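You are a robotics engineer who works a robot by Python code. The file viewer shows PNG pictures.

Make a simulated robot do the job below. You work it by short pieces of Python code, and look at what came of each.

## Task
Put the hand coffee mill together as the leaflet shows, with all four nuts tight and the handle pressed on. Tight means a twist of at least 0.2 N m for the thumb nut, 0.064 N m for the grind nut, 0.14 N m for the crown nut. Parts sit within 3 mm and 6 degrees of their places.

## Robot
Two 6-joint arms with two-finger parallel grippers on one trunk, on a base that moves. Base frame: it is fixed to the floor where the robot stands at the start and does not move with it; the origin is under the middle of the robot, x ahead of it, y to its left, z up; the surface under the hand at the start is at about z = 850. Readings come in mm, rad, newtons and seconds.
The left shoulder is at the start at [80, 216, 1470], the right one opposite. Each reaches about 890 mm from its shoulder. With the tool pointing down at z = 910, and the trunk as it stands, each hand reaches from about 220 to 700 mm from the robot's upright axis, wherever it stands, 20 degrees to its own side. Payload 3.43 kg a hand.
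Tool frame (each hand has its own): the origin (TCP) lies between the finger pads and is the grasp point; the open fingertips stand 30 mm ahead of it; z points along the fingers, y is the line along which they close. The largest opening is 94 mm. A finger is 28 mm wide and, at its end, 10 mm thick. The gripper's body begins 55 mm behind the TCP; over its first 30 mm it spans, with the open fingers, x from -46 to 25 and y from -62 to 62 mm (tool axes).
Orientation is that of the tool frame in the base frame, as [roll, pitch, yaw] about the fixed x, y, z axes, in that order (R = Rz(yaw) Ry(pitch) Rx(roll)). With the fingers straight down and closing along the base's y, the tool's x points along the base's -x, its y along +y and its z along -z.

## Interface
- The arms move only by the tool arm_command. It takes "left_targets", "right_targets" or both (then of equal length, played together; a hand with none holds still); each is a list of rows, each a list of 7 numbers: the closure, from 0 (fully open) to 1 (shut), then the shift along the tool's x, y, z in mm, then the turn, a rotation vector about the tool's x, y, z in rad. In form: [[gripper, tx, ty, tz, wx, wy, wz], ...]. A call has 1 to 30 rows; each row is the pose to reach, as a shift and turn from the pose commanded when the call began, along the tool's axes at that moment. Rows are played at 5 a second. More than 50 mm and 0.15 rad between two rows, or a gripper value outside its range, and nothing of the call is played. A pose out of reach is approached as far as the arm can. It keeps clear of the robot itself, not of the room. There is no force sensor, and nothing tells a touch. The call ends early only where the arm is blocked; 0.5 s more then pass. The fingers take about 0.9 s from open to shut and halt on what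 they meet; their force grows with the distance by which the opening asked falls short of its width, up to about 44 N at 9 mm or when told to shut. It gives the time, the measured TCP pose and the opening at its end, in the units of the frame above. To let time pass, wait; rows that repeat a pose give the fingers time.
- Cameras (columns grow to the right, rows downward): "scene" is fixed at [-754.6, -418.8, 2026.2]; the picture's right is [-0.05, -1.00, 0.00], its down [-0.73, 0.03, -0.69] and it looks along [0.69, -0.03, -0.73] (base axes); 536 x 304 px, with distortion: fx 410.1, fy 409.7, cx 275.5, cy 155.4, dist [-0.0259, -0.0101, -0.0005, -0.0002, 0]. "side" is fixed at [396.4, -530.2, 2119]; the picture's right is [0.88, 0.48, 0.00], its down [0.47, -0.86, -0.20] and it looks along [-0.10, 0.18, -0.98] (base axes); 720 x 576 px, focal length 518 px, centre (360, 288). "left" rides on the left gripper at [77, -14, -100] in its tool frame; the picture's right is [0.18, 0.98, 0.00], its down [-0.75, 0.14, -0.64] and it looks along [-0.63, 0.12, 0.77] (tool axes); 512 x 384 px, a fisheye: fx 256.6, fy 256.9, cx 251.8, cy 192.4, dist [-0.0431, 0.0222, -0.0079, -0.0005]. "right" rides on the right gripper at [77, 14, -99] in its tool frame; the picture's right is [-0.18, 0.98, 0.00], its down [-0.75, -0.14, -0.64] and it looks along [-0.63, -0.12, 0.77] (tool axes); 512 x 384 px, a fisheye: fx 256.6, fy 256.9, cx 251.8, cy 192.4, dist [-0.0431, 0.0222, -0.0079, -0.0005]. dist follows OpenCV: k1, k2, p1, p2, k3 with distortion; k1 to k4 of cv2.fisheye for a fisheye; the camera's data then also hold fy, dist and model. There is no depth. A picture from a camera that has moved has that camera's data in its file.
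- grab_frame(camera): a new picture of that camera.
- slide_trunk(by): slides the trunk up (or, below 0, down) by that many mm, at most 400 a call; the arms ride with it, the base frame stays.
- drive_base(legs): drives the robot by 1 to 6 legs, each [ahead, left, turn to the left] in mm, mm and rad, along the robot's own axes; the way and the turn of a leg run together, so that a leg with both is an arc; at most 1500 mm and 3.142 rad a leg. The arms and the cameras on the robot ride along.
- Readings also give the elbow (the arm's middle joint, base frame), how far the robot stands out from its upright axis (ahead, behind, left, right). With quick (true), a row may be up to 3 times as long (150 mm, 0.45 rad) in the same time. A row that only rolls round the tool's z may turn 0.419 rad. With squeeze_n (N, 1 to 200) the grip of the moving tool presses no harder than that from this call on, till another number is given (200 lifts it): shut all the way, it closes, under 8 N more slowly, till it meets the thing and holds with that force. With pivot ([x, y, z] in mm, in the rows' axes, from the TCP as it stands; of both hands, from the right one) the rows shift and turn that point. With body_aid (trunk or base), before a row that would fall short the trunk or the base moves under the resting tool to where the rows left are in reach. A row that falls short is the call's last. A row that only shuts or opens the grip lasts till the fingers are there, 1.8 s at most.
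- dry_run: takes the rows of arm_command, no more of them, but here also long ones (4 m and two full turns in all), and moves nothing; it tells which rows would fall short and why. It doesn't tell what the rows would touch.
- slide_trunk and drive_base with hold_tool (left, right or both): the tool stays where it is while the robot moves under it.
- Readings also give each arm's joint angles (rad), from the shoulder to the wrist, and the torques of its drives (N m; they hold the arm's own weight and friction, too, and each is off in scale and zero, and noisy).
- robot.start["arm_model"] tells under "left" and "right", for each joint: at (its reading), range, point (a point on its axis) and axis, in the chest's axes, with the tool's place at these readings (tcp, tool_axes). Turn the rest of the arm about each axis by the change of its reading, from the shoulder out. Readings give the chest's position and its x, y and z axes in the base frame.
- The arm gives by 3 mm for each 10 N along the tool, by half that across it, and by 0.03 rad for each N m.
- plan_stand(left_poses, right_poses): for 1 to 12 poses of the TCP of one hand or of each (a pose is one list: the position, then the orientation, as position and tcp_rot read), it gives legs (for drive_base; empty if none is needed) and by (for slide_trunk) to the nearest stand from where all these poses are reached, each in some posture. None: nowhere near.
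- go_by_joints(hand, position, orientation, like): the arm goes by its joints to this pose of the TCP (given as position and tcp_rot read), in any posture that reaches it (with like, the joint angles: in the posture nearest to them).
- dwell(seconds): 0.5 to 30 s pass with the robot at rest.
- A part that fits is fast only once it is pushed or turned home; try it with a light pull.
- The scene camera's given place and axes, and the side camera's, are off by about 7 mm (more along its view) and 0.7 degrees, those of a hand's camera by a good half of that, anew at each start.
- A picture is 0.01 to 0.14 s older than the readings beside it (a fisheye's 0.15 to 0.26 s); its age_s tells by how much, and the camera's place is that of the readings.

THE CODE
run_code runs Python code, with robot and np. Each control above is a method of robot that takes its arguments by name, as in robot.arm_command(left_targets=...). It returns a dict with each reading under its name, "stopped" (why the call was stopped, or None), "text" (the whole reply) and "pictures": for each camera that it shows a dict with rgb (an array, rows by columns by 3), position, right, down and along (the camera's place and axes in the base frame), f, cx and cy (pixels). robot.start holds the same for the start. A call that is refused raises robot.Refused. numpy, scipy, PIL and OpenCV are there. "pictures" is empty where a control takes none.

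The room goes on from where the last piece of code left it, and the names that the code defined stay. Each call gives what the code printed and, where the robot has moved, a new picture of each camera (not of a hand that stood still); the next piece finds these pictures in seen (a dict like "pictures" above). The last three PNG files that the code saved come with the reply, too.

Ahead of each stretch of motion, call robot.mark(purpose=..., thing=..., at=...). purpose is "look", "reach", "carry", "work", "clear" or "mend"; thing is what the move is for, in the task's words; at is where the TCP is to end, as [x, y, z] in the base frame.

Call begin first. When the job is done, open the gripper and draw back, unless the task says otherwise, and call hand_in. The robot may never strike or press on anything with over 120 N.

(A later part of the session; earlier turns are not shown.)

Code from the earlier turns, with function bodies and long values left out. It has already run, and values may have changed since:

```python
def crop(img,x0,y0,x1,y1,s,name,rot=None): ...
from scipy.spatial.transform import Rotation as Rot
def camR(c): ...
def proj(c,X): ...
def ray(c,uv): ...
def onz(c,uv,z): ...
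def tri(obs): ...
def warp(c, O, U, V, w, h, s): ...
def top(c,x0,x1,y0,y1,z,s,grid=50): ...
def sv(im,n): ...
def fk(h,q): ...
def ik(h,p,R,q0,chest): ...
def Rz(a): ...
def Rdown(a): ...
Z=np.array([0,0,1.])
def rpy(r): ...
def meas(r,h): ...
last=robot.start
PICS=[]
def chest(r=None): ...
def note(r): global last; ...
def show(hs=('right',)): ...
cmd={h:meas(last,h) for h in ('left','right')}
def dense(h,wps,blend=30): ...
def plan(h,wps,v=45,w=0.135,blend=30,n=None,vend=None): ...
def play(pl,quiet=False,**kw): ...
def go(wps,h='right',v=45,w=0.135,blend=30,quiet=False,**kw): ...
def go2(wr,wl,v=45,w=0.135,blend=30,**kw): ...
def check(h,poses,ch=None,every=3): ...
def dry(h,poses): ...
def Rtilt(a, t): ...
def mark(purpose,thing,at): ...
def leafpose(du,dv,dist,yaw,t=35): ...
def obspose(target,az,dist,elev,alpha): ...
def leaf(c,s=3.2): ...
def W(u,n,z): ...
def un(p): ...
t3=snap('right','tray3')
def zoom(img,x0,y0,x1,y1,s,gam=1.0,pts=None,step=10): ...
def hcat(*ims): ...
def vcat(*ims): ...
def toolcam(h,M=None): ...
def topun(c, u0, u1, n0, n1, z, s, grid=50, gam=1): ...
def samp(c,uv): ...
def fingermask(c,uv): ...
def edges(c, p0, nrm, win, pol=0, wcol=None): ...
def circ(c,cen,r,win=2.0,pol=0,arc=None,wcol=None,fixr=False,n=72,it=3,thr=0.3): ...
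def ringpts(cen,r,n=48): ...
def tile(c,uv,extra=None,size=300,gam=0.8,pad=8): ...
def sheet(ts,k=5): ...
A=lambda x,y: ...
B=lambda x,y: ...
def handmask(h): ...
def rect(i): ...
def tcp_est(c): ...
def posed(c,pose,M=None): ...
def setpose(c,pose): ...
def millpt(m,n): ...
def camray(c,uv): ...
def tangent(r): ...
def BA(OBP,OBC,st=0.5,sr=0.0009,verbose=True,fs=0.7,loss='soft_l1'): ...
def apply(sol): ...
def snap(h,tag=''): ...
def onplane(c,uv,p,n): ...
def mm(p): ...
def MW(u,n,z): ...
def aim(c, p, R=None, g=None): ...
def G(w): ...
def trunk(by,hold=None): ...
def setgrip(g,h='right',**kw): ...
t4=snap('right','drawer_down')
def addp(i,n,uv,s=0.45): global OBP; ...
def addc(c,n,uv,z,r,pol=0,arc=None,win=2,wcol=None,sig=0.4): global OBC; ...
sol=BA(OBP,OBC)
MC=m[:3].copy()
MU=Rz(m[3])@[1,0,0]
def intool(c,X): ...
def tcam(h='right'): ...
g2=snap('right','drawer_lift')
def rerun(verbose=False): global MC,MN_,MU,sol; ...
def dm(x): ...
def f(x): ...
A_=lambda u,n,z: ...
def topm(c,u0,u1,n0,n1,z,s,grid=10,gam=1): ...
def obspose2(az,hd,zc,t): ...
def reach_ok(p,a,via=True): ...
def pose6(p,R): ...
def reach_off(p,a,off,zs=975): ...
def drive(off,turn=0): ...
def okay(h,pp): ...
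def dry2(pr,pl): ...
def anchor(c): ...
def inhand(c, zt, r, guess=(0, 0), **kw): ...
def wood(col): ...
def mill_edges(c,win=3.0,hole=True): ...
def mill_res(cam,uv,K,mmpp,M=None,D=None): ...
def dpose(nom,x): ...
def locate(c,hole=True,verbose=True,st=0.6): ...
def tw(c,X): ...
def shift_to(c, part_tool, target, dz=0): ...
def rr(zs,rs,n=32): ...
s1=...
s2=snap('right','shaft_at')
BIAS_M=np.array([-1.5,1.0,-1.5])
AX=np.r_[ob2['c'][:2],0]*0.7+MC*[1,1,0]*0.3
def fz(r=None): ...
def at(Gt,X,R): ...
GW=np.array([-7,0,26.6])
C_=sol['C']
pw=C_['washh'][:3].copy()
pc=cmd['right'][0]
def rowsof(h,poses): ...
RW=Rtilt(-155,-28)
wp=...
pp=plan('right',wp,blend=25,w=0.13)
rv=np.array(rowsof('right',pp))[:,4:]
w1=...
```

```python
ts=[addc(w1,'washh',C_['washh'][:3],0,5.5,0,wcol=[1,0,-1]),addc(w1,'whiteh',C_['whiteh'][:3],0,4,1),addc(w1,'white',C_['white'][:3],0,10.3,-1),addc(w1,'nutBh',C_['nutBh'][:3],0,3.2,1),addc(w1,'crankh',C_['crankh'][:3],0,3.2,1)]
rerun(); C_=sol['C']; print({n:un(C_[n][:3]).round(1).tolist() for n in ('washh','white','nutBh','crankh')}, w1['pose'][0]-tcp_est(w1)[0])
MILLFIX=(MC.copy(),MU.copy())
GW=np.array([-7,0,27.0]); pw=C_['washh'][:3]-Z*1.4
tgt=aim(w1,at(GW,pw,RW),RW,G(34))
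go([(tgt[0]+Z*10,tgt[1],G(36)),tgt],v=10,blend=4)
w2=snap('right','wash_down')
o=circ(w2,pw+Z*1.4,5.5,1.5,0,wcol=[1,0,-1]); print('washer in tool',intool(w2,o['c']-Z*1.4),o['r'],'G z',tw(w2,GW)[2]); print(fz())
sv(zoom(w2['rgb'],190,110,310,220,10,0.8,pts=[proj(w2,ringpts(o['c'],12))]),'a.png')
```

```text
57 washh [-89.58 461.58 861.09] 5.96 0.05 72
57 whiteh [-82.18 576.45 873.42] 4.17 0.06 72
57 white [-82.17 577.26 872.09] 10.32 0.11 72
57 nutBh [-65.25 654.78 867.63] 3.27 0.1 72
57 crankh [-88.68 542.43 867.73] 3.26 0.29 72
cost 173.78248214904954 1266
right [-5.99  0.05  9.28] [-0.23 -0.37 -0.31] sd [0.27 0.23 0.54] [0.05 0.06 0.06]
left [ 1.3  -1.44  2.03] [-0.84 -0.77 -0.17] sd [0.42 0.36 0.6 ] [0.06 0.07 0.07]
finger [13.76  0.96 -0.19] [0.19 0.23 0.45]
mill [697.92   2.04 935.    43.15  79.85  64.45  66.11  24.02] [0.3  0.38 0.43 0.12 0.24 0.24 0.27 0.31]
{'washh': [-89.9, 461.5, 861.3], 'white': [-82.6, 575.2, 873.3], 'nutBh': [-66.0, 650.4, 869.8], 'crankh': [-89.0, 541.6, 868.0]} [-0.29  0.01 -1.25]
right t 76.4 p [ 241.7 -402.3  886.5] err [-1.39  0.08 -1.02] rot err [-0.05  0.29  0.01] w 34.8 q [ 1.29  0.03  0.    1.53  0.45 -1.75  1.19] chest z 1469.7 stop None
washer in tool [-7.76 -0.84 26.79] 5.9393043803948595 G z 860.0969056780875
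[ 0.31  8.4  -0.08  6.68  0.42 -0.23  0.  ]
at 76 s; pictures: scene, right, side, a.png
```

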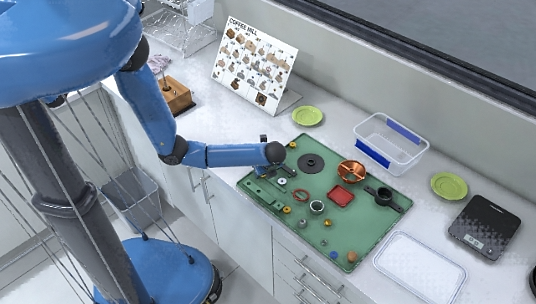

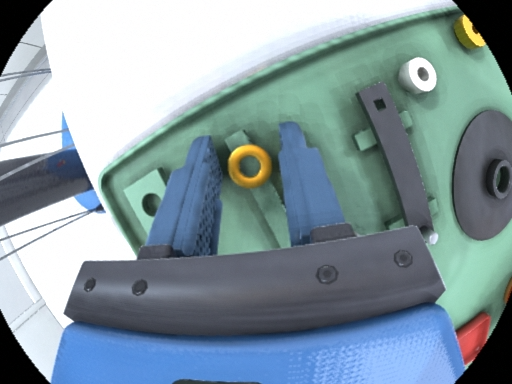

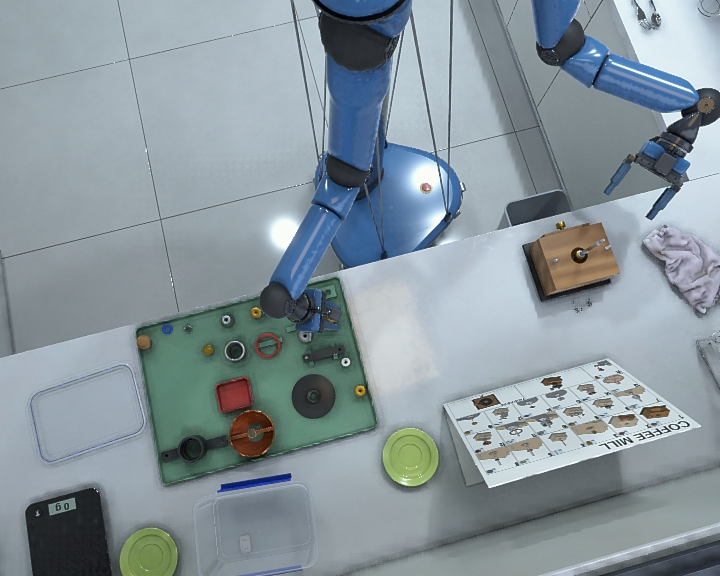

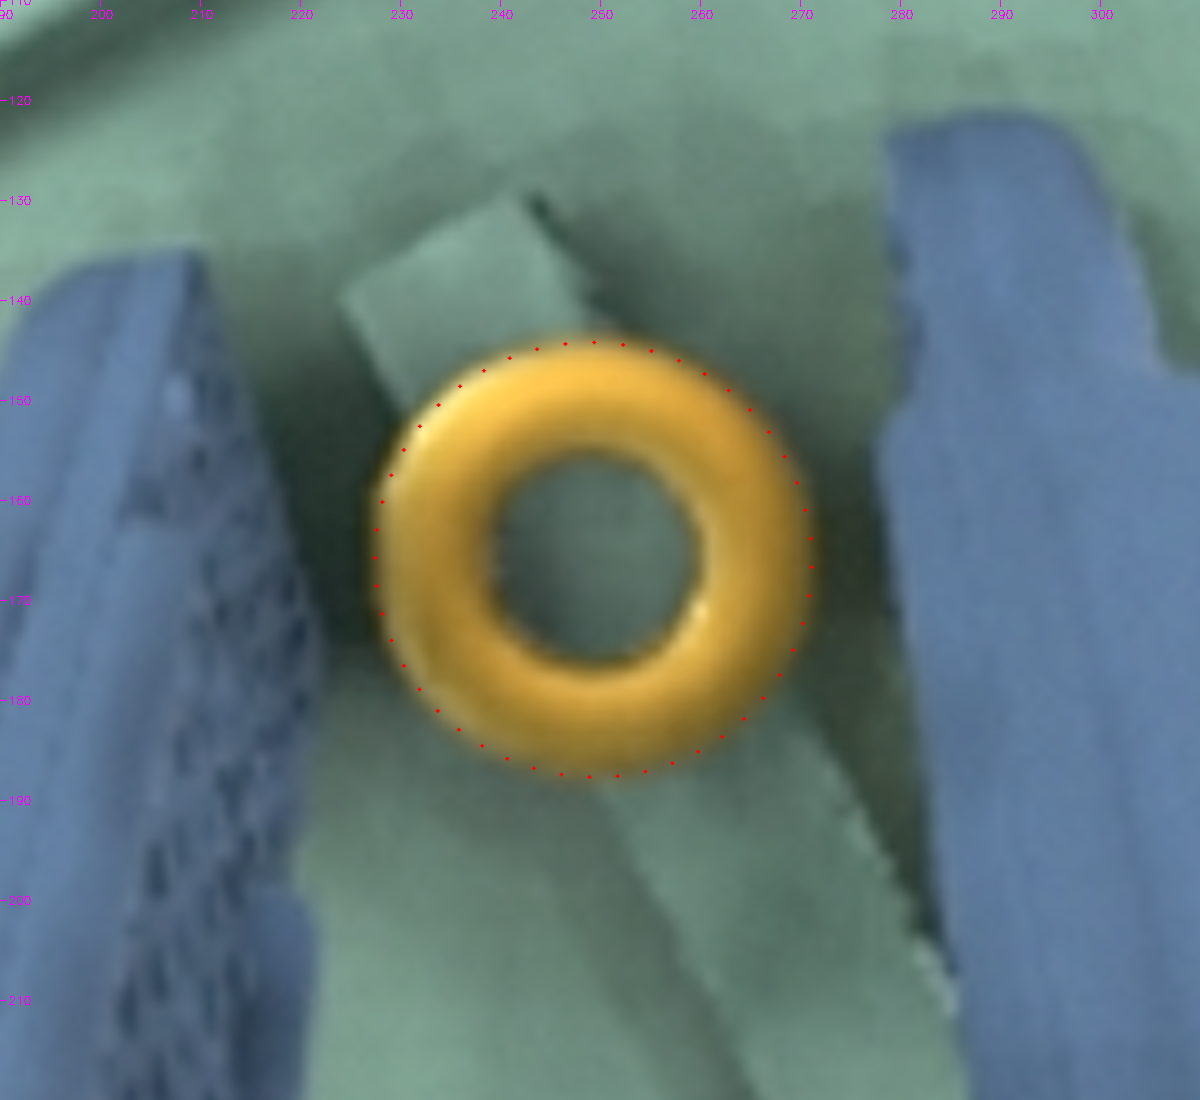

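```python
setgrip(1.0,squeeze_n=25)
w3=snap('right','wash_grip')
def held(c,Gt,R_tool_part,r,**kw):
    # fit a circle on a held part; R_tool_part: the part's upright frame in tool axes
    t=tcam(); Q=R_tool_part
    d=dict(t); d.update(position=Q.T@(t['position']-Gt),right=Q.T@t['right'],down=Q.T@t['down'],along=Q.T@t['along'],rgb=c['rgb'],id=None)
    o=circ(d,[0,0,0],r,**kw); o['tool']=Gt+Q@o['c']; return o
QW=w2['pose'][1].T; GT=np.array([-7.7,0,26.8])+QW@(Z*1.4)
o=held(w3,GT,QW,6,wcol=[1,0,-1],win=1.5); print(o['tool'],o['r'],o['rms'])
RMW=Rz(20)@cmd['right'][1]
pc=cmd['right'][0]; R_=cmd['right'][1]
wp=[(pc+Z*35,),(at(GW,W(0,520,925),Rz(3)@R_),Rz(3)@R_),(at(GW,W(190,560,975),Rz(8)@R_),Rz(8)@R_),(at(GW,MW(-150,60,1045),Rz(15)@R_),Rz(15)@R_),(at(GW,MW(-60,25,1084),RMW),RMW),(at(GW,AX+Z*1078,RMW)-BIAS_M,RMW)]
pp=plan('right',wp,blend=20); print(len(pp))
if okay('right',pp):
    mark('carry','brass washer',at(GW,AX+Z*948,RMW))
    play({'right':pp})
    w4=locate(snap('right','wash_over')); l17=locate(snap('left','wash_over'))
    o=held(w4,GT,QW,6,wcol=[1,0,-1],win=1.5); print(o['tool'],o['r'],o['rms'],mm(tw(w4,o['tool'])))
    sv(hcat(zoom(w4['rgb'],200,110,300,210,8,0.8),zoom(l17['rgb'],170,140,290,240,7,0.7)),'a.png')
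```

```text
right t 78.0 p [ 241.7 -401.9  886.5] err [-1.39  0.48 -1.02] rot err [-0.05 -0.09  0.04] w 21.6 q [ 1.29  0.03  0.    1.52  0.45 -1.75  1.19] chest z 1469.7 stop None
[-7.33 -0.16 25.41] 5.844081953585542 0.20296209938889473
17
right t 81.9 p [ 693.4   -2.3 1107.8] err [-1.64  1.46  1.19] rot err [ 0.05  0.2  -0.11] w 21.5 q [-0.28  0.43  0.    1.68  0.34 -1.74  2.49] chest z 1469.7 stop None
61 right dp [-0.29  0.22 -0.49] dr [-0.    0.03 -0.03] n [47 15 47 16 23] med [-0.04, -0.51, 0.16, 0.36, 0.08] mad 0.19
62 left dp [ 0.8  -0.74  0.09] dr [ 0.01  0.06 -0.02] n [47 39 41 47 45] med [-0.05, -0.19, 0.15, 0.11, 0.05] mad 0.19
[-6.49 -0.35 25.86] 5.59676272949468 0.11904612163503461 [   0.28    0.12 1081.65]
at 82 s; pictures: scene, right, side, a.png
```

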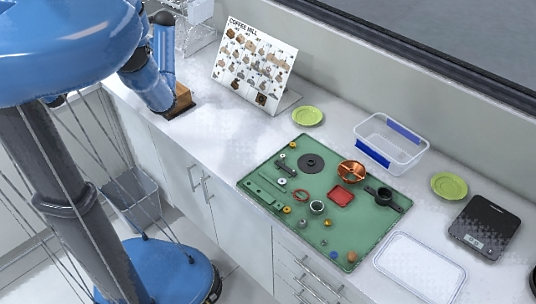

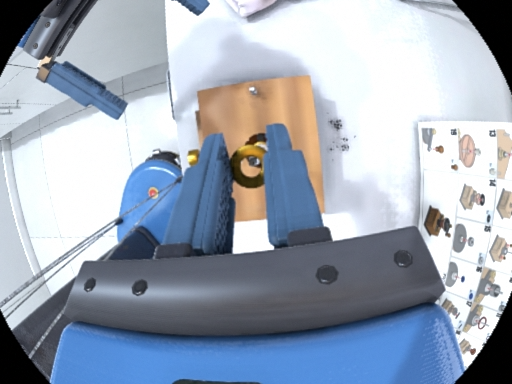

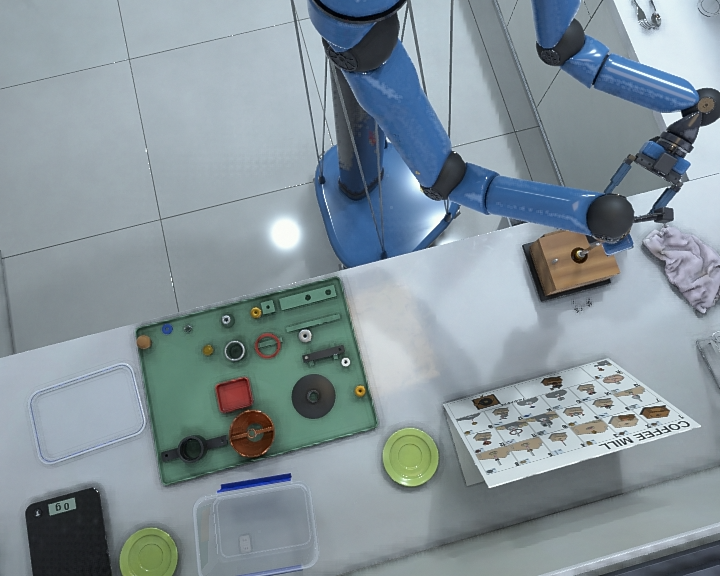

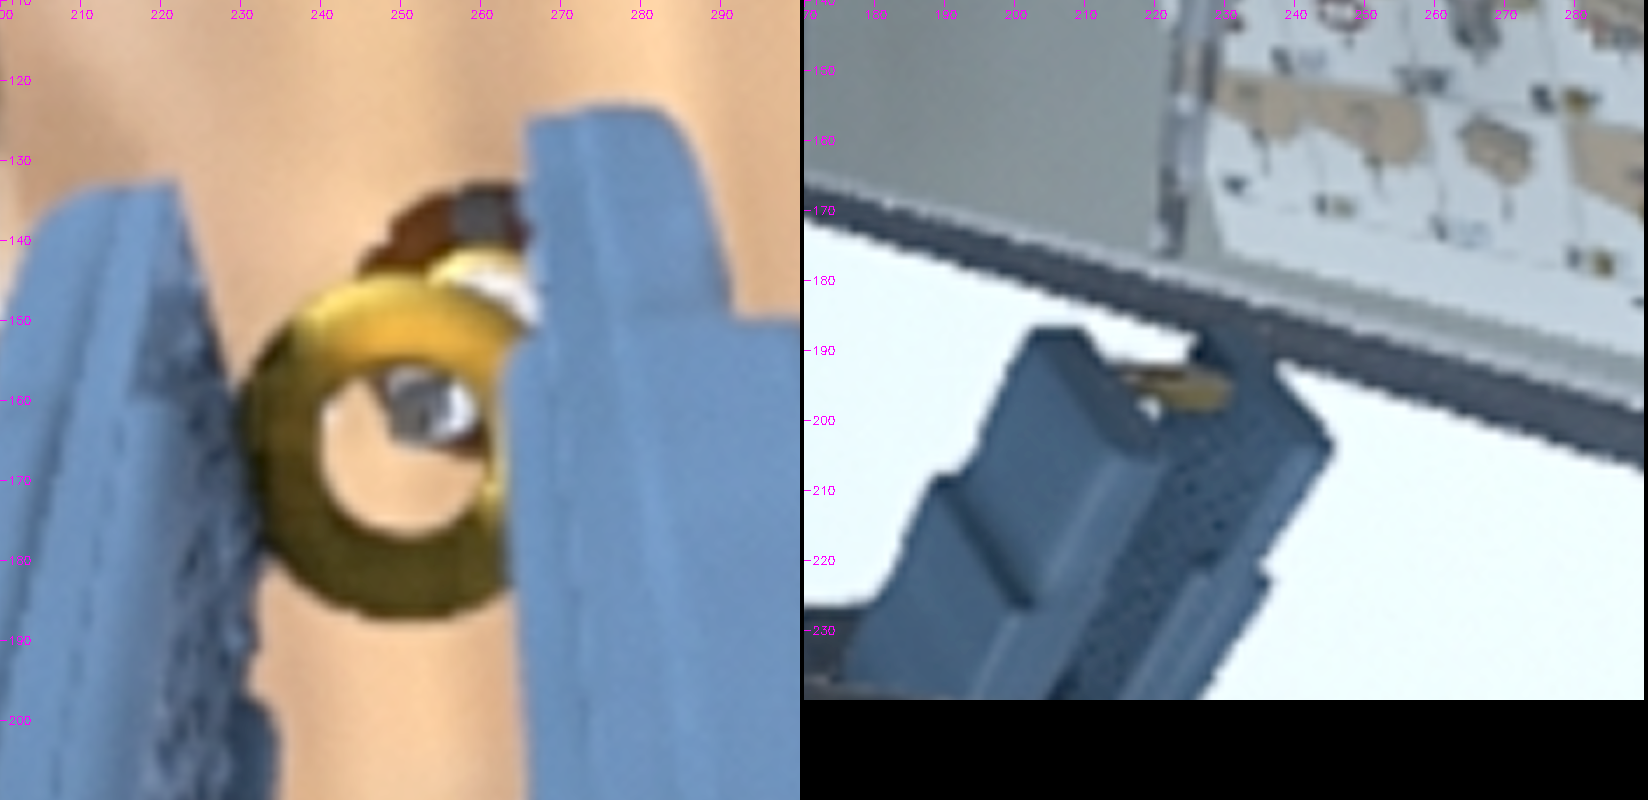

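```python
o=held(w4,GT,QW,6,pol=-1,win=1.5,arc=[(0,360)]); print(o['tool'],o['r'],o['rms'])
GH=np.array([-7.33,-0.2,25.4]); print(proj(tcam(),GH),mm(tw(w4,GH)),'tip',mm(onz(w4,(252.3,161.3),1063)))
tip=onz(w4,(252.3,161.3),1063); AXT=tip*[1,1,0]
p1=shift_to(w4,GH,AXT+Z*1068); p2=shift_to(w4,GH,AX+Z*990)
pp=plan('right',[(p1,),(p2,)],v=16,blend=3)
if okay('right',pp):
    play({'right':pp})
    w5=locate(snap('right','wash_mid')); l18=locate(snap('left','wash_mid')); print(mm(tw(w5,GH)),fz())
    ax=np.array([AX+Z*z for z in (946,977,1031,1043,1051,1063)])
    sv(hcat(zoom(w5['rgb'],200,110,300,250,6,0.8,pts=[proj(w5,ax)]),zoom(l18['rgb'],150,50,290,230,5,0.7,pts=[proj(l18,ax)])),'a.png')
```

```text
[-7.24 -0.2  25.46] 5.695339789178164 0.1549772722584412
[250.35 166.45] [  -0.67    0.3  1081.66] tip [   0.32   -0.   1063.  ]
right t 83.8 p [ 692.8   -3.3 1014.4] err [-2.79 -0.03 -0.55] rot err [ 0.05  0.2  -0.11] w 21.5 q [-0.28  0.35  0.    1.5   0.34 -1.49  2.41] chest z 1469.7 stop None
63 right dp [ 0.2   0.43 -0.6 ] dr [ 0.    0.01 -0.01] n [47  7 47 24 16] med [-0.06, -1.19, 0.08, 0.22, 0.39] mad 0.18
64 left dp [ 0.39 -1.37  0.37] dr [ 0.01  0.06 -0.03] n [47 36 29 47 44] med [0.04, -0.06, 0.14, 0.06, 0.03] mad 0.15
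[ -1.15   0.31 988.05] [-0.01 15.07 -0.03  7.43  0.26  0.38  0.05]
at 84 s; pictures: scene, right, side, a.png
```

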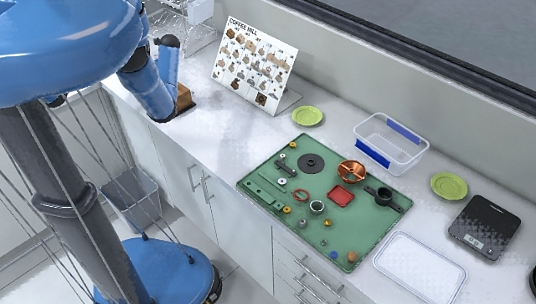

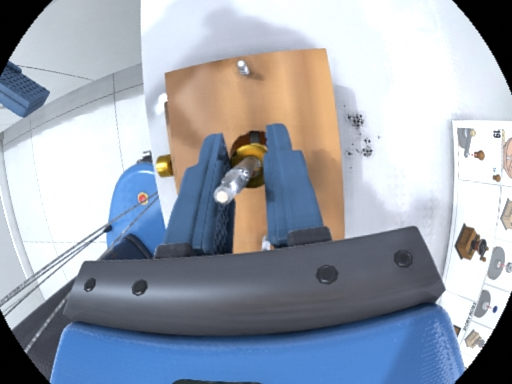

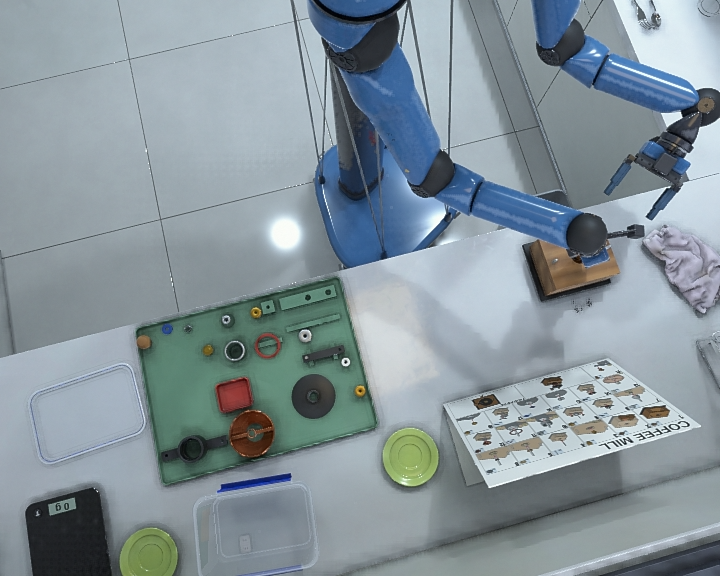

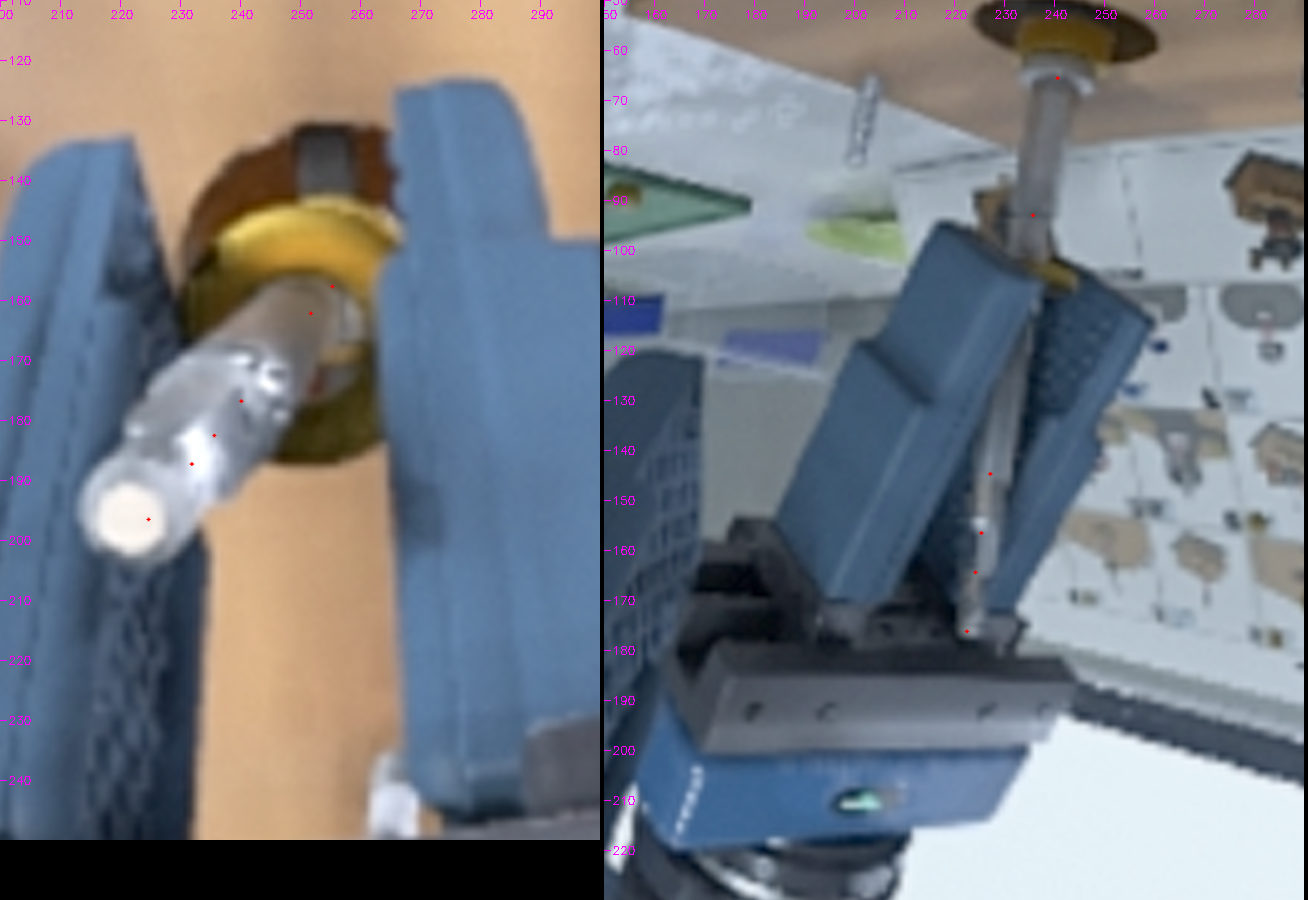

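```python
T0=fz(); p1=shift_to(w5,GH,AX+Z*982); p2=shift_to(w5,GH,AX+Z*968)
go([(p1,),(p2,)],v=6,blend=2,quiet=True)
w6=locate(snap('right','wash_hex'),verbose=False); print(mm(tw(w6,GH)),fz()-T0)
o=held(w6,GT,QW,12,pol=0,win=1.5,arc=[(-140,-40),(110,200)],fixr=True); print(o['tool'],o['rms'])
if tw(w6,GH)[2]<970.5:
    go([(shift_to(w6,GH,AX+Z*949.3),)],v=7,quiet=True)
    w7=locate(snap('right','wash_home'),verbose=False); print(mm(tw(w7,GH)),fz()-T0)
l19=locate(snap('left','wash_home'),verbose=False)
sv(hcat(zoom(PICS[-2]['rgb'],180,110,300,260,5.5,0.8),zoom(l19['rgb'],180,40,290,200,5.5,0.7)),'a.png')
```

```text
[  1.52   0.68 965.11] [ 0.18 -0.08 -0.12  0.02  0.07  0.12 -0.06]
[-7.66  0.1  25.24] 0.3306289253562359
[  0.05  -0.2  949.28] [ 0.68  0.74  0.01 -0.23  0.09  0.16 -0.09]
at 86 s; pictures: scene, right, side, a.png
```

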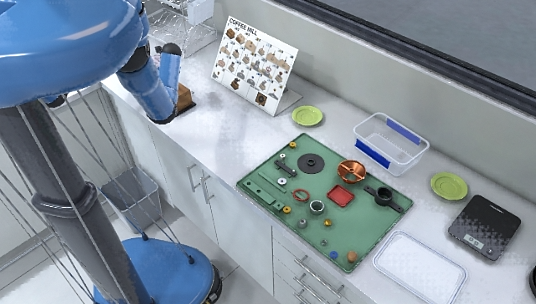

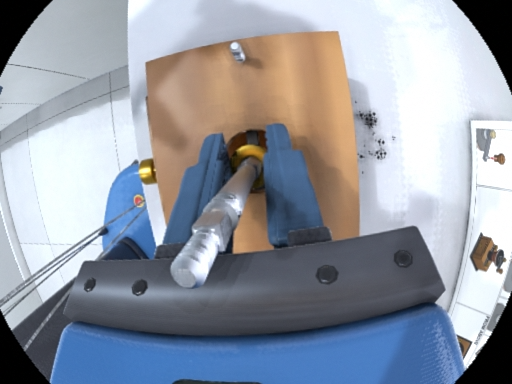

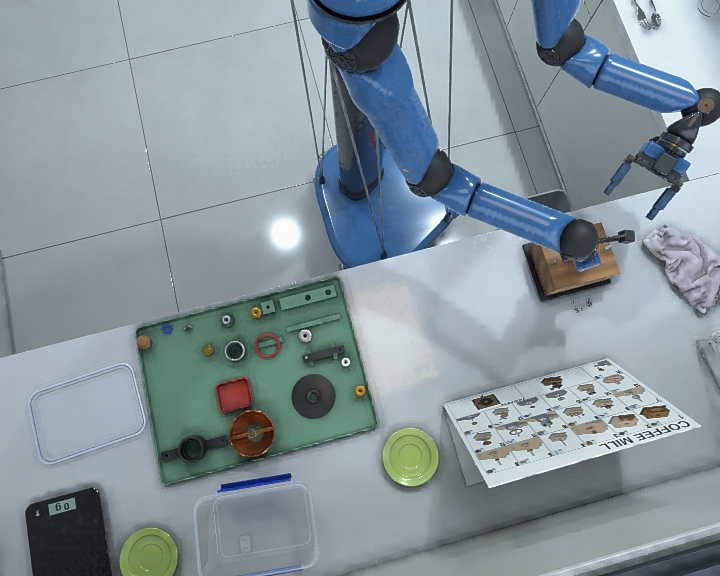

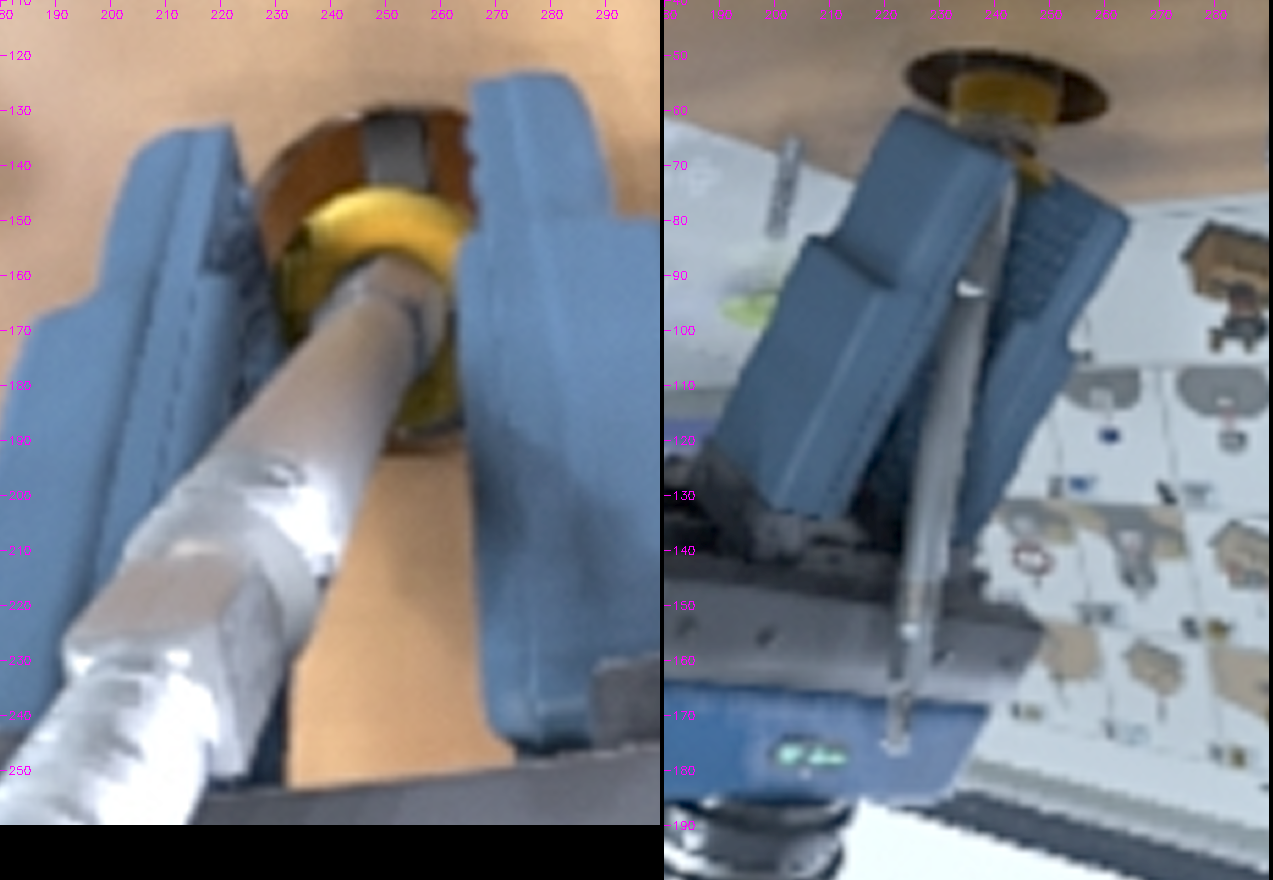

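```python
pc=cmd['right'][0]; R_=cmd['right'][1]
mark('clear','brass washer',pc-MU*60+Z*55)
play({'right':[(pc-Z*0.8,R_,1),(pc-Z*0.8,R_,G(32))]},quiet=True); setgrip(G(32),quiet=True)
w8=locate(snap('right','wash_rel'),verbose=False)
ps=W(-435.5,405.5,859.5); RS=Rtilt(100,-28)
wp=[(pc-MU*35+Z*38,),(pc-MU*90+Z*50,),(W(170,540,990),Rtilt(-160,-20)),(W(-120,540,965),Rtilt(-205,-22)),(W(-340,450,945),Rtilt(-245,-28),G(30)),(at(GW,ps+Z*30,RS),RS)]
pp=plan('right',wp,blend=20); print(len(pp))
if okay('right',pp):
    play({'right':pp[:5]},quiet=True) if False else None
    mark('reach','spring',at(GW,ps,RS))
    play({'right':pp})
    p1_=snap('right','spring_hover'); l20=locate(snap('left','washer_done'),verbose=False)
    sv(hcat(zoom(p1_['rgb'],200,110,310,210,8,0.8,pts=[proj(p1_,ringpts(ps+Z*2.5,7.7))]),zoom(l20['rgb'],215,45,265,105,12,0.6,step=5)),'a.png')
```

```text
24
right t 93.1 p [ -50.  -586.8  912.9] err [-2.78  0.07 -3.73] rot err [ 0.18 -0.15  0.28] w 30.3 q [ 1.79  0.33  0.    1.23  0.32 -1.18  2.41] chest z 1469.7 stop None
at 93 s; pictures: scene, right, side, a.png
```

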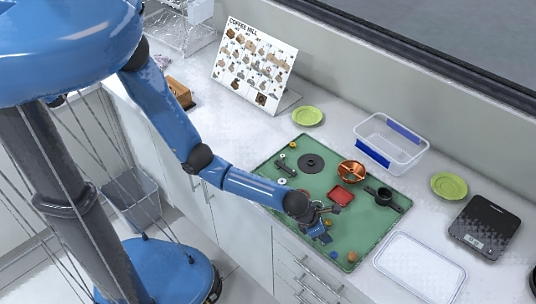

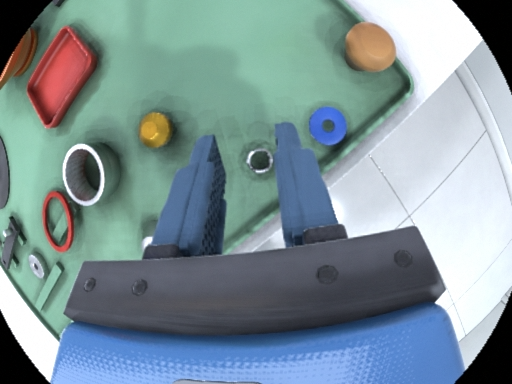

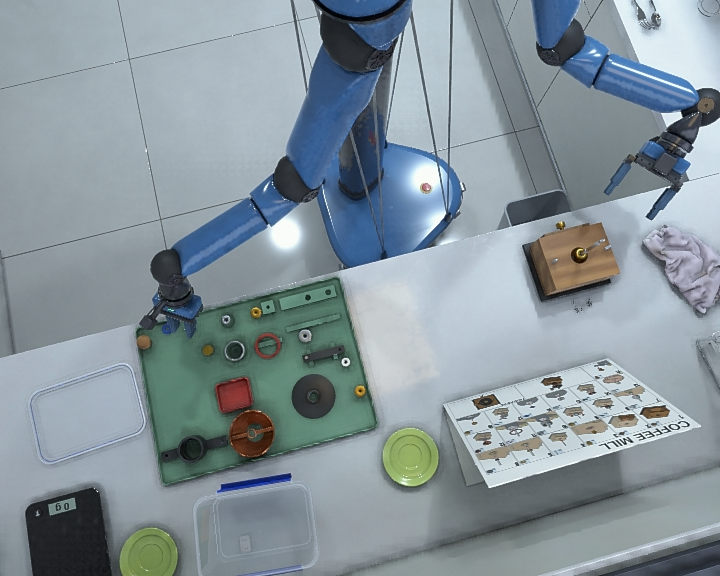

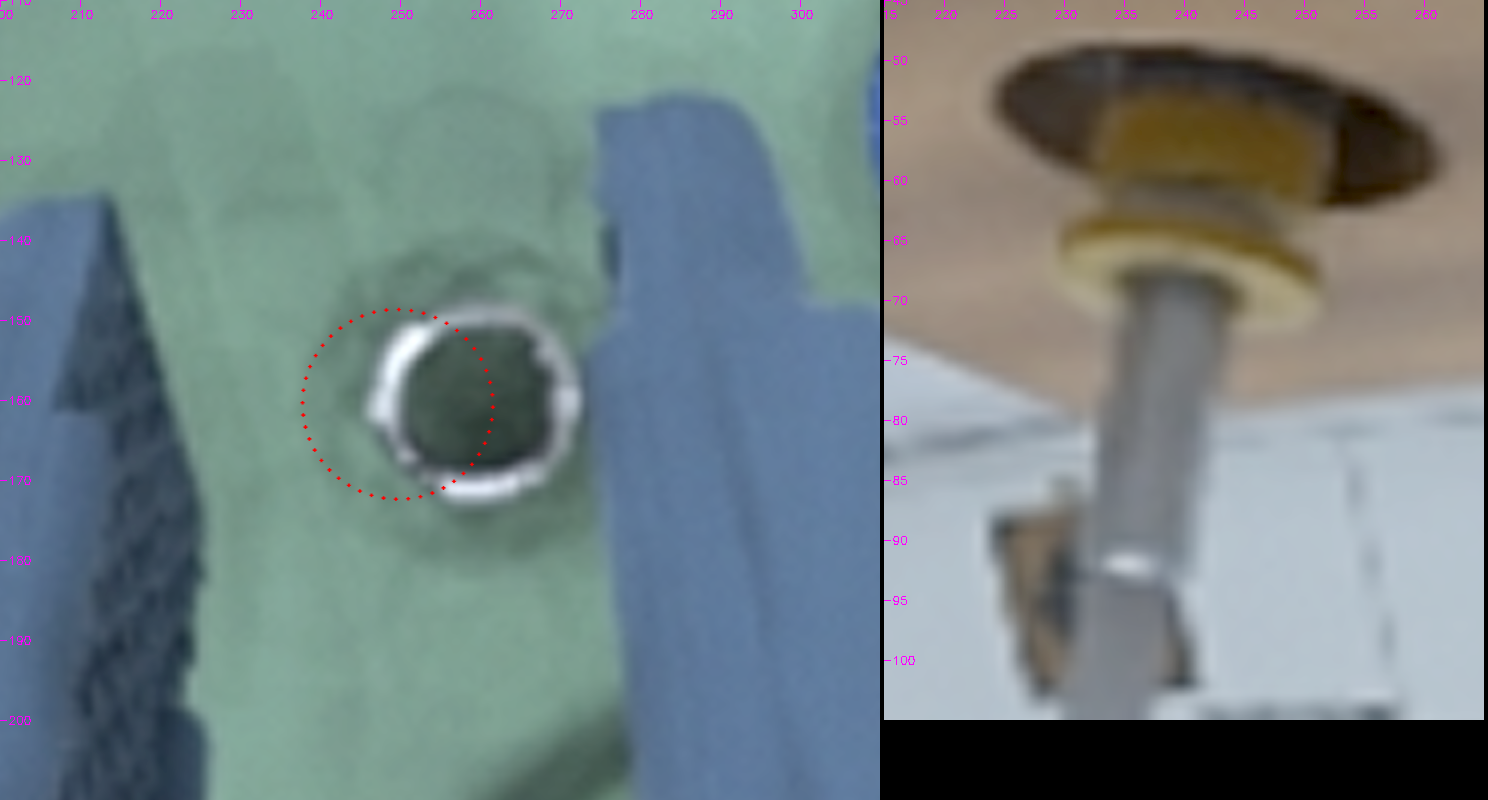

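```python
ts=[addc(p1_,'blue',C_['blue'][:3],0,12.3,0,wcol=[0,1,-1]),addc(p1_,'blueh',C_['blue'][:3],0,4.2,0,wcol=[0,-1,1]),addc(s2,'blueh',C_['blue'][:3],0,4.2,0,wcol=[0,-1,1]),addc(t3,'blueh',C_['blue'][:3],0,4.2,0,wcol=[0,-1,1]),addc(p1_,'ring',C_['ring'][:3],0,23.9,-1),addc(p1_,'gnuth',C_['gnuth'][:3],0,4.2,1)]
rerun(); C_=sol['C']; print({n:un(C_[n][:3]).round(1).tolist()+[C_[n][3].round(2)] for n in ('blue','blueh','ring')},p1_['pose'][0]-tcp_est(p1_)[0])
o=circ(p1_,onz(p1_,(259.3,160),862),6.2,1.5,1); print(un(o['c']),o['r']); o2=circ(p1_,o['c'],8,1.2,-1); print(un(o2['c']),o2['r'])
sp=o['c']
sv(sheet([tile(c,proj(c,ringpts(sp,8,24)),[proj(c,ringpts(np.r_[sp[:2],852.5],8,24))],size=360,pad=10) for c in (p1_,t4,s2,s1,g2,t3)],3),'a.png')
```

```text
69 blue [-490.48  389.13  854.74] 13.11 0.06 72
69 blueh [-490.42  389.2   854.74] 4.07 0.04 72
44 blueh [-489.4   388.54  854.74] 3.91 0.05 72
14 blueh [-489.86  388.63  854.74] 3.69 0.03 72
69 ring [-335.29  485.89  875.81] 24.06 0.09 72
69 gnuth [-164.64  490.24  861.69] 4.09 0.1 72
cost 190.85780347629884 1356
right [-6.    0.25  9.16] [-0.16 -0.4  -0.32] sd [0.27 0.23 0.53] [0.05 0.06 0.06]
left [ 1.34 -1.42  1.82] [-0.84 -0.78 -0.16] sd [0.42 0.36 0.6 ] [0.06 0.07 0.07]
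finger [13.75  0.97 -0.35] [0.19 0.23 0.46]
mill [697.94   2.11 935.18  43.14  79.87  64.48  66.13  24.02] [0.3  0.38 0.43 0.12 0.24 0.24 0.27 0.31]
{'blue': [-490.1, 388.9, 855.4, np.float64(12.64)], 'blueh': [-489.9, 388.7, 855.1, np.float64(3.89)], 'ring': [-335.2, 484.8, 876.2, np.float64(23.9)]} [-0.13  0.54 -0.27]
[-440.09  400.79  862.  ] 6.316044900010965
[-440.33  400.77  862.  ] 8.023317574068313
at 93 s; pictures: a.png
```

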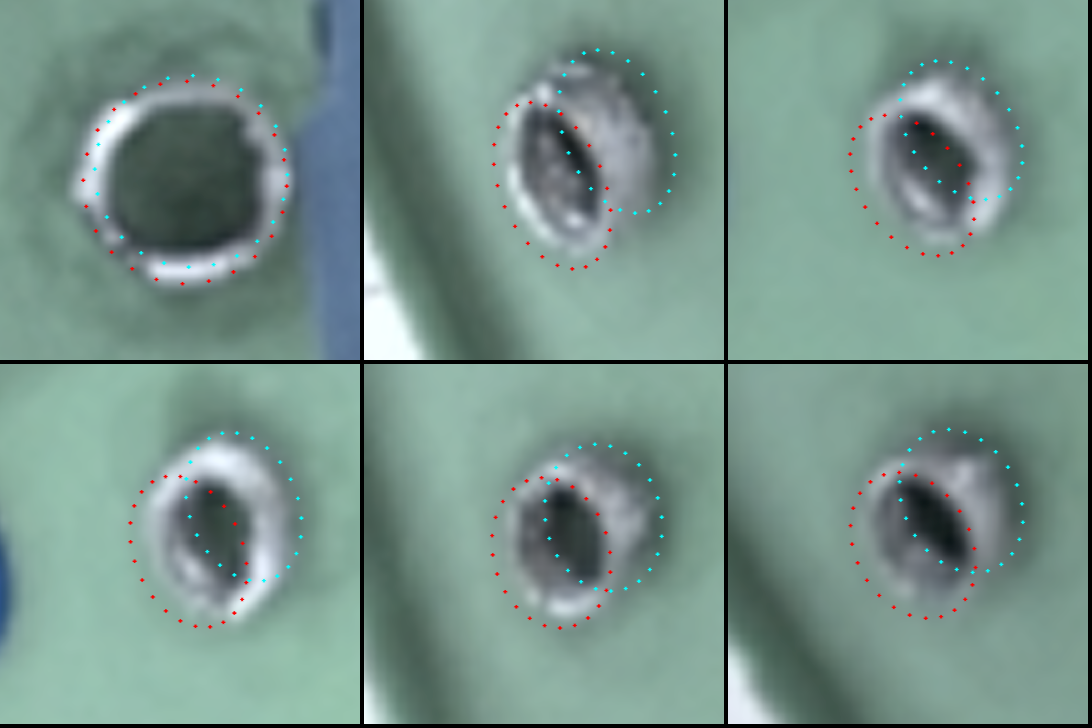

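```python
RS=Rtilt(100,-30); GS=np.array([-10.1,0,28.2]); ps=np.r_[(o['c'][:2]+o2['c'][:2])/2,857.4]
tgt=aim(p1_,at(GS,ps,RS),RS,G(26))
go([(tgt[0]+Z*14,tgt[1],G(28)),tgt],v=10,blend=4)
p2_=snap('right','spring_down')
o=circ(p2_,np.r_[ps[:2],860],6.3,1.5,1); print('spring in tool',intool(p2_,o['c']-Z*2.6),o['r'],'corner z',tw(p2_,[-14,0,30])[2],fz())
sv(zoom(p2_['rgb'],200,110,300,210,9,0.8,pts=[proj(p2_,ringpts(o['c'],8))]),'a.png')
```

```text
right t 94.3 p [ -52.1 -587.4  888.7] err [-1.37  0.36 -1.71] rot err [-0.14  0.14  0.21] w 26.1 q [ 1.8   0.33  0.    1.13  0.36 -1.05  2.36] chest z 1469.7 stop None
spring in tool [-11.83   1.36  29.98] 6.213846948270427 corner z 856.281590147795 [-0.08 15.4  -0.08  6.95  0.25  0.45  0.05]
at 94 s; pictures: scene, right, side, a.png
```

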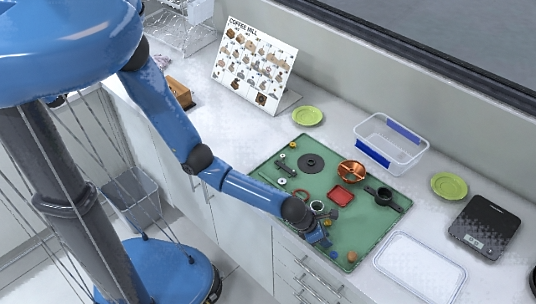

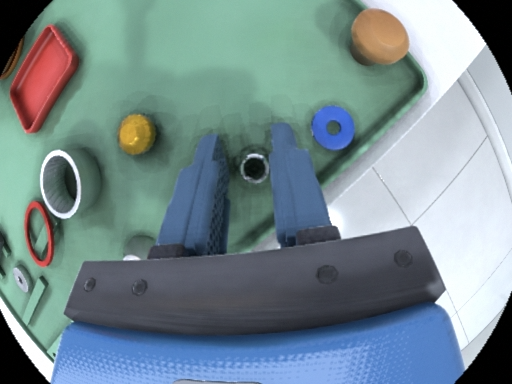

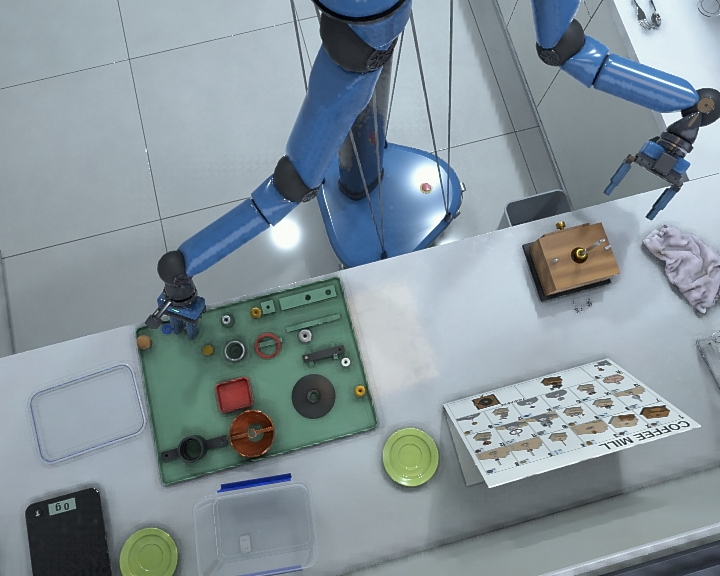

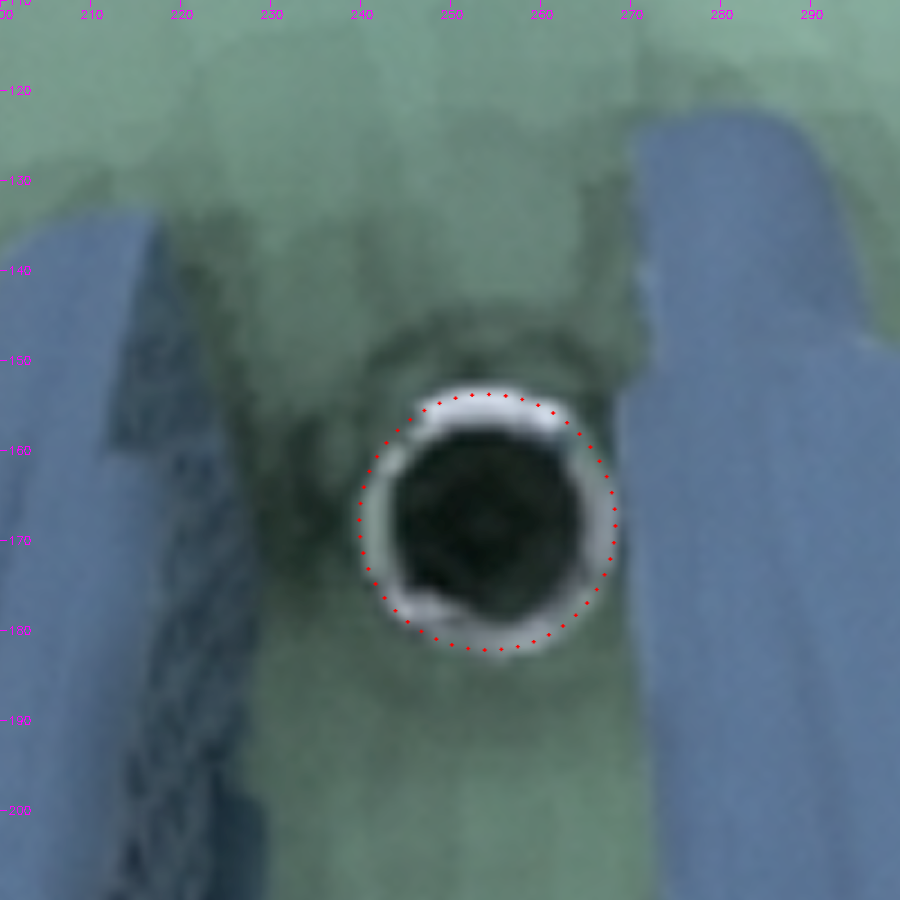

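```python
R_=cmd['right'][1]; d=intool(p2_,o['c']-Z*2.6)-GS; pc=cmd['right'][0]+R_@d; T0=fz()
play({'right':[(pc,R_,G(22)),(pc,R_,G(22))]},quiet=True); print(fz()-T0)
setgrip(1.0,squeeze_n=20)
p3_=snap('right','spring_grip'); print('corner z',tw(p3_,[-14,0,30])[2],fz()-T0)
QS=p3_['pose'][1].T; GT=GS+QS@(Z*2.6)
o=held(p3_,GT,QS,6.2,pol=1,win=1.5); print(o['tool'],o['r'],o['rms'])
pc=cmd['right'][0]
go([(pc+Z*25,)],v=15,quiet=True)
p4_=snap('right','spring_up'); o=held(p4_,GT,QS,6.2,pol=1,win=1.5); print(o['tool'],o['r'],o['rms'],last['right_width'])
sv(hcat(zoom(p3_['rgb'],215,120,290,200,9,0.8),zoom(p4_['rgb'],215,120,290,200,9,0.8)),'a.png')
```

```text
[ 0.2  -1.21 -0.03  0.03 -0.07  0.03 -0.02]
right t 97.1 p [ -53.3 -587.2  886.8] err [-1.12  0.19 -1.21] rot err [-0.19 -0.28  0.21] w 14.9 q [ 1.8   0.33  0.    1.12  0.37 -1.05  2.35] chest z 1469.7 stop None
corner z 853.9282186508941 [ 0.82 -0.5  -0.13 -0.07  0.04 -0.09 -0.11]
[-8.75  0.94 25.98] 6.471016368652491 0.21136125436939868
[-8.41 -0.77 26.18] 7.315721736341268 0.3319804824119638 14.9
at 98 s; pictures: scene, right, side, a.png
```

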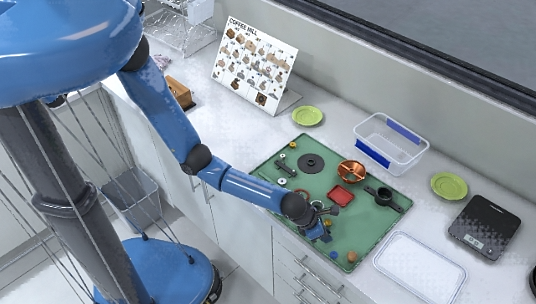

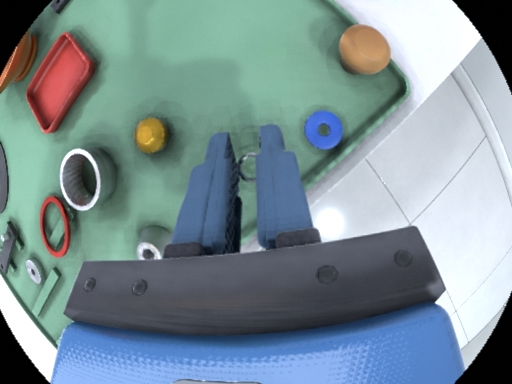

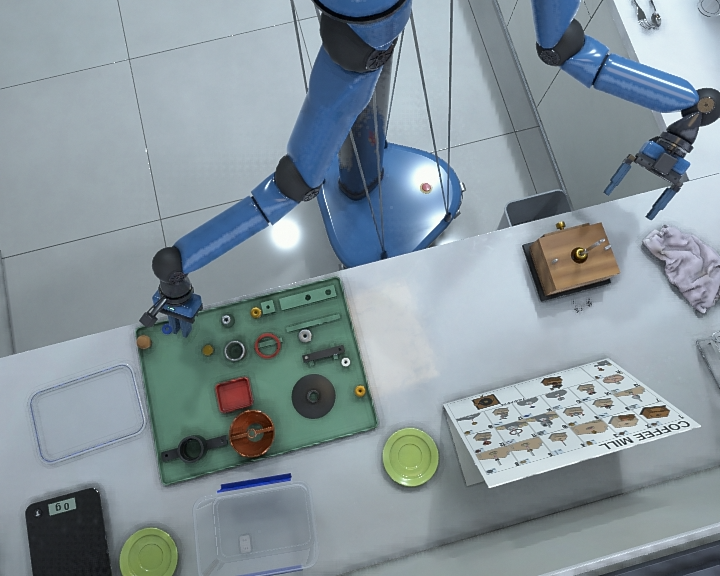

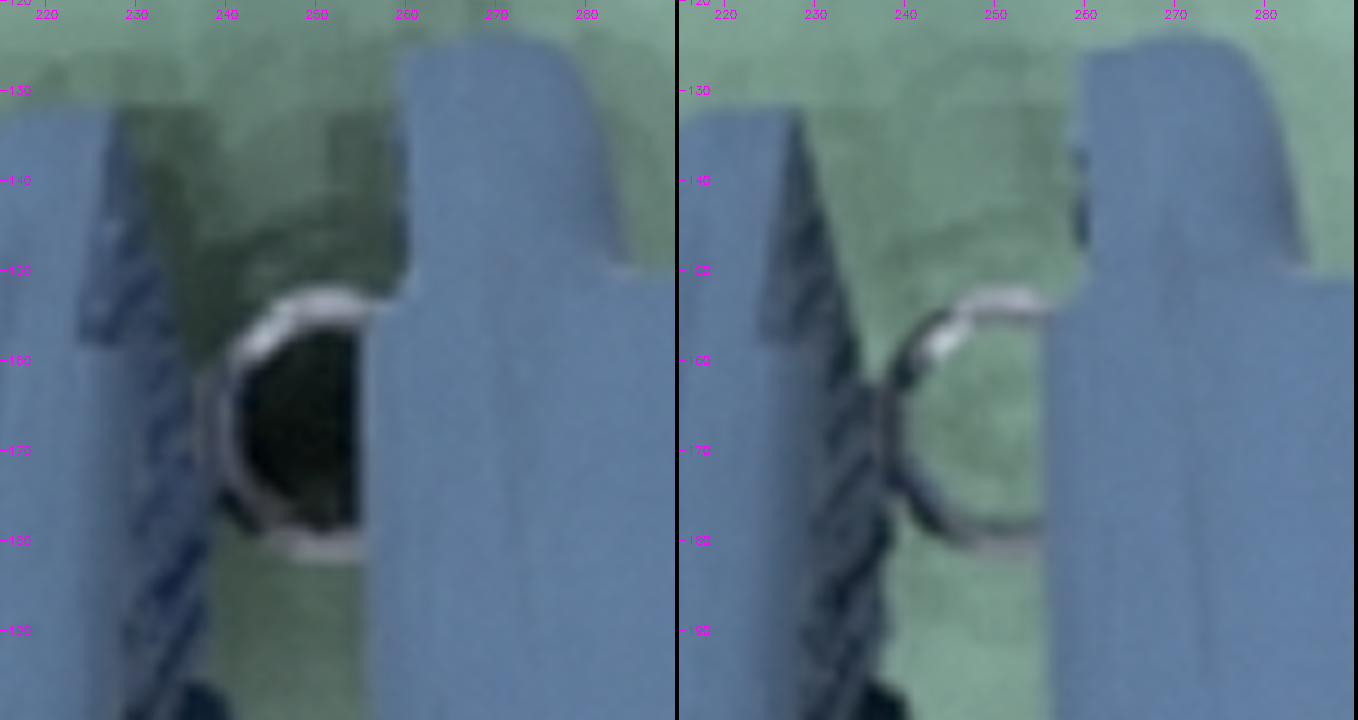

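```python
def pix_on(c_uv,Gt,Q,h='right'):
    t=tcam(h); return onplane(t,np.array(c_uv,float),Gt,Q@Z)
GH=pix_on((251.3,166.8),GT,QS); print(GH)
R_=cmd['right'][1]; pc=cmd['right'][0]
def via(X,da): R=Rz(da)@R_; return (at(GH,X,R),R)
wp=[via(W(-380,440,935),10),via(W(-130,540,950),45),via(W(180,570,980),88),via(MW(-150,60,1048),112),via(MW(-60,25,1088),123),via(AX+Z*1081-BIAS_M,125)]
pp=plan('right',wp,blend=20); print(len(pp))
if okay('right',pp):
    mark('carry','spring',via(AX+Z*956,125)[0])
    play({'right':pp})
    p5_=locate(snap('right','spring_over')); l21=locate(snap('left','spring_over'),verbose=False)
    print(mm(tw(p5_,GH)))
    ax=np.array([AX+Z*z for z in (1063,)])
    sv(hcat(zoom(p5_['rgb'],215,120,290,200,10,0.8,pts=[proj(p5_,ax),proj(p5_,tw(p5_,GH))]),zoom(l21['rgb'],190,155,260,225,11,0.7,pts=[proj(l21,ax),proj(l21,tw(p5_,GH))])),'a.png')
```

```text
[-8.38  0.21 26.2 ]
24
right t 103.5 p [ 691.5   -2.1 1107.7] err [-3.79  1.   -1.66] rot err [-0.09 -0.01  0.17] w 14.9 q [-0.28  0.41  0.    1.7   0.36 -1.71  2.49] chest z 1470.1 stop None
74 right dp [ 0.07  0.85 -0.14] dr [ 0.04 -0.   -0.16] n [47 13 47 16 18] med [-0.12, -0.33, 0.09, 0.42, -0.09] mad 0.26
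[  -0.27   -0.62 1081.33]
at 103 s; pictures: scene, right, side, a.png
```

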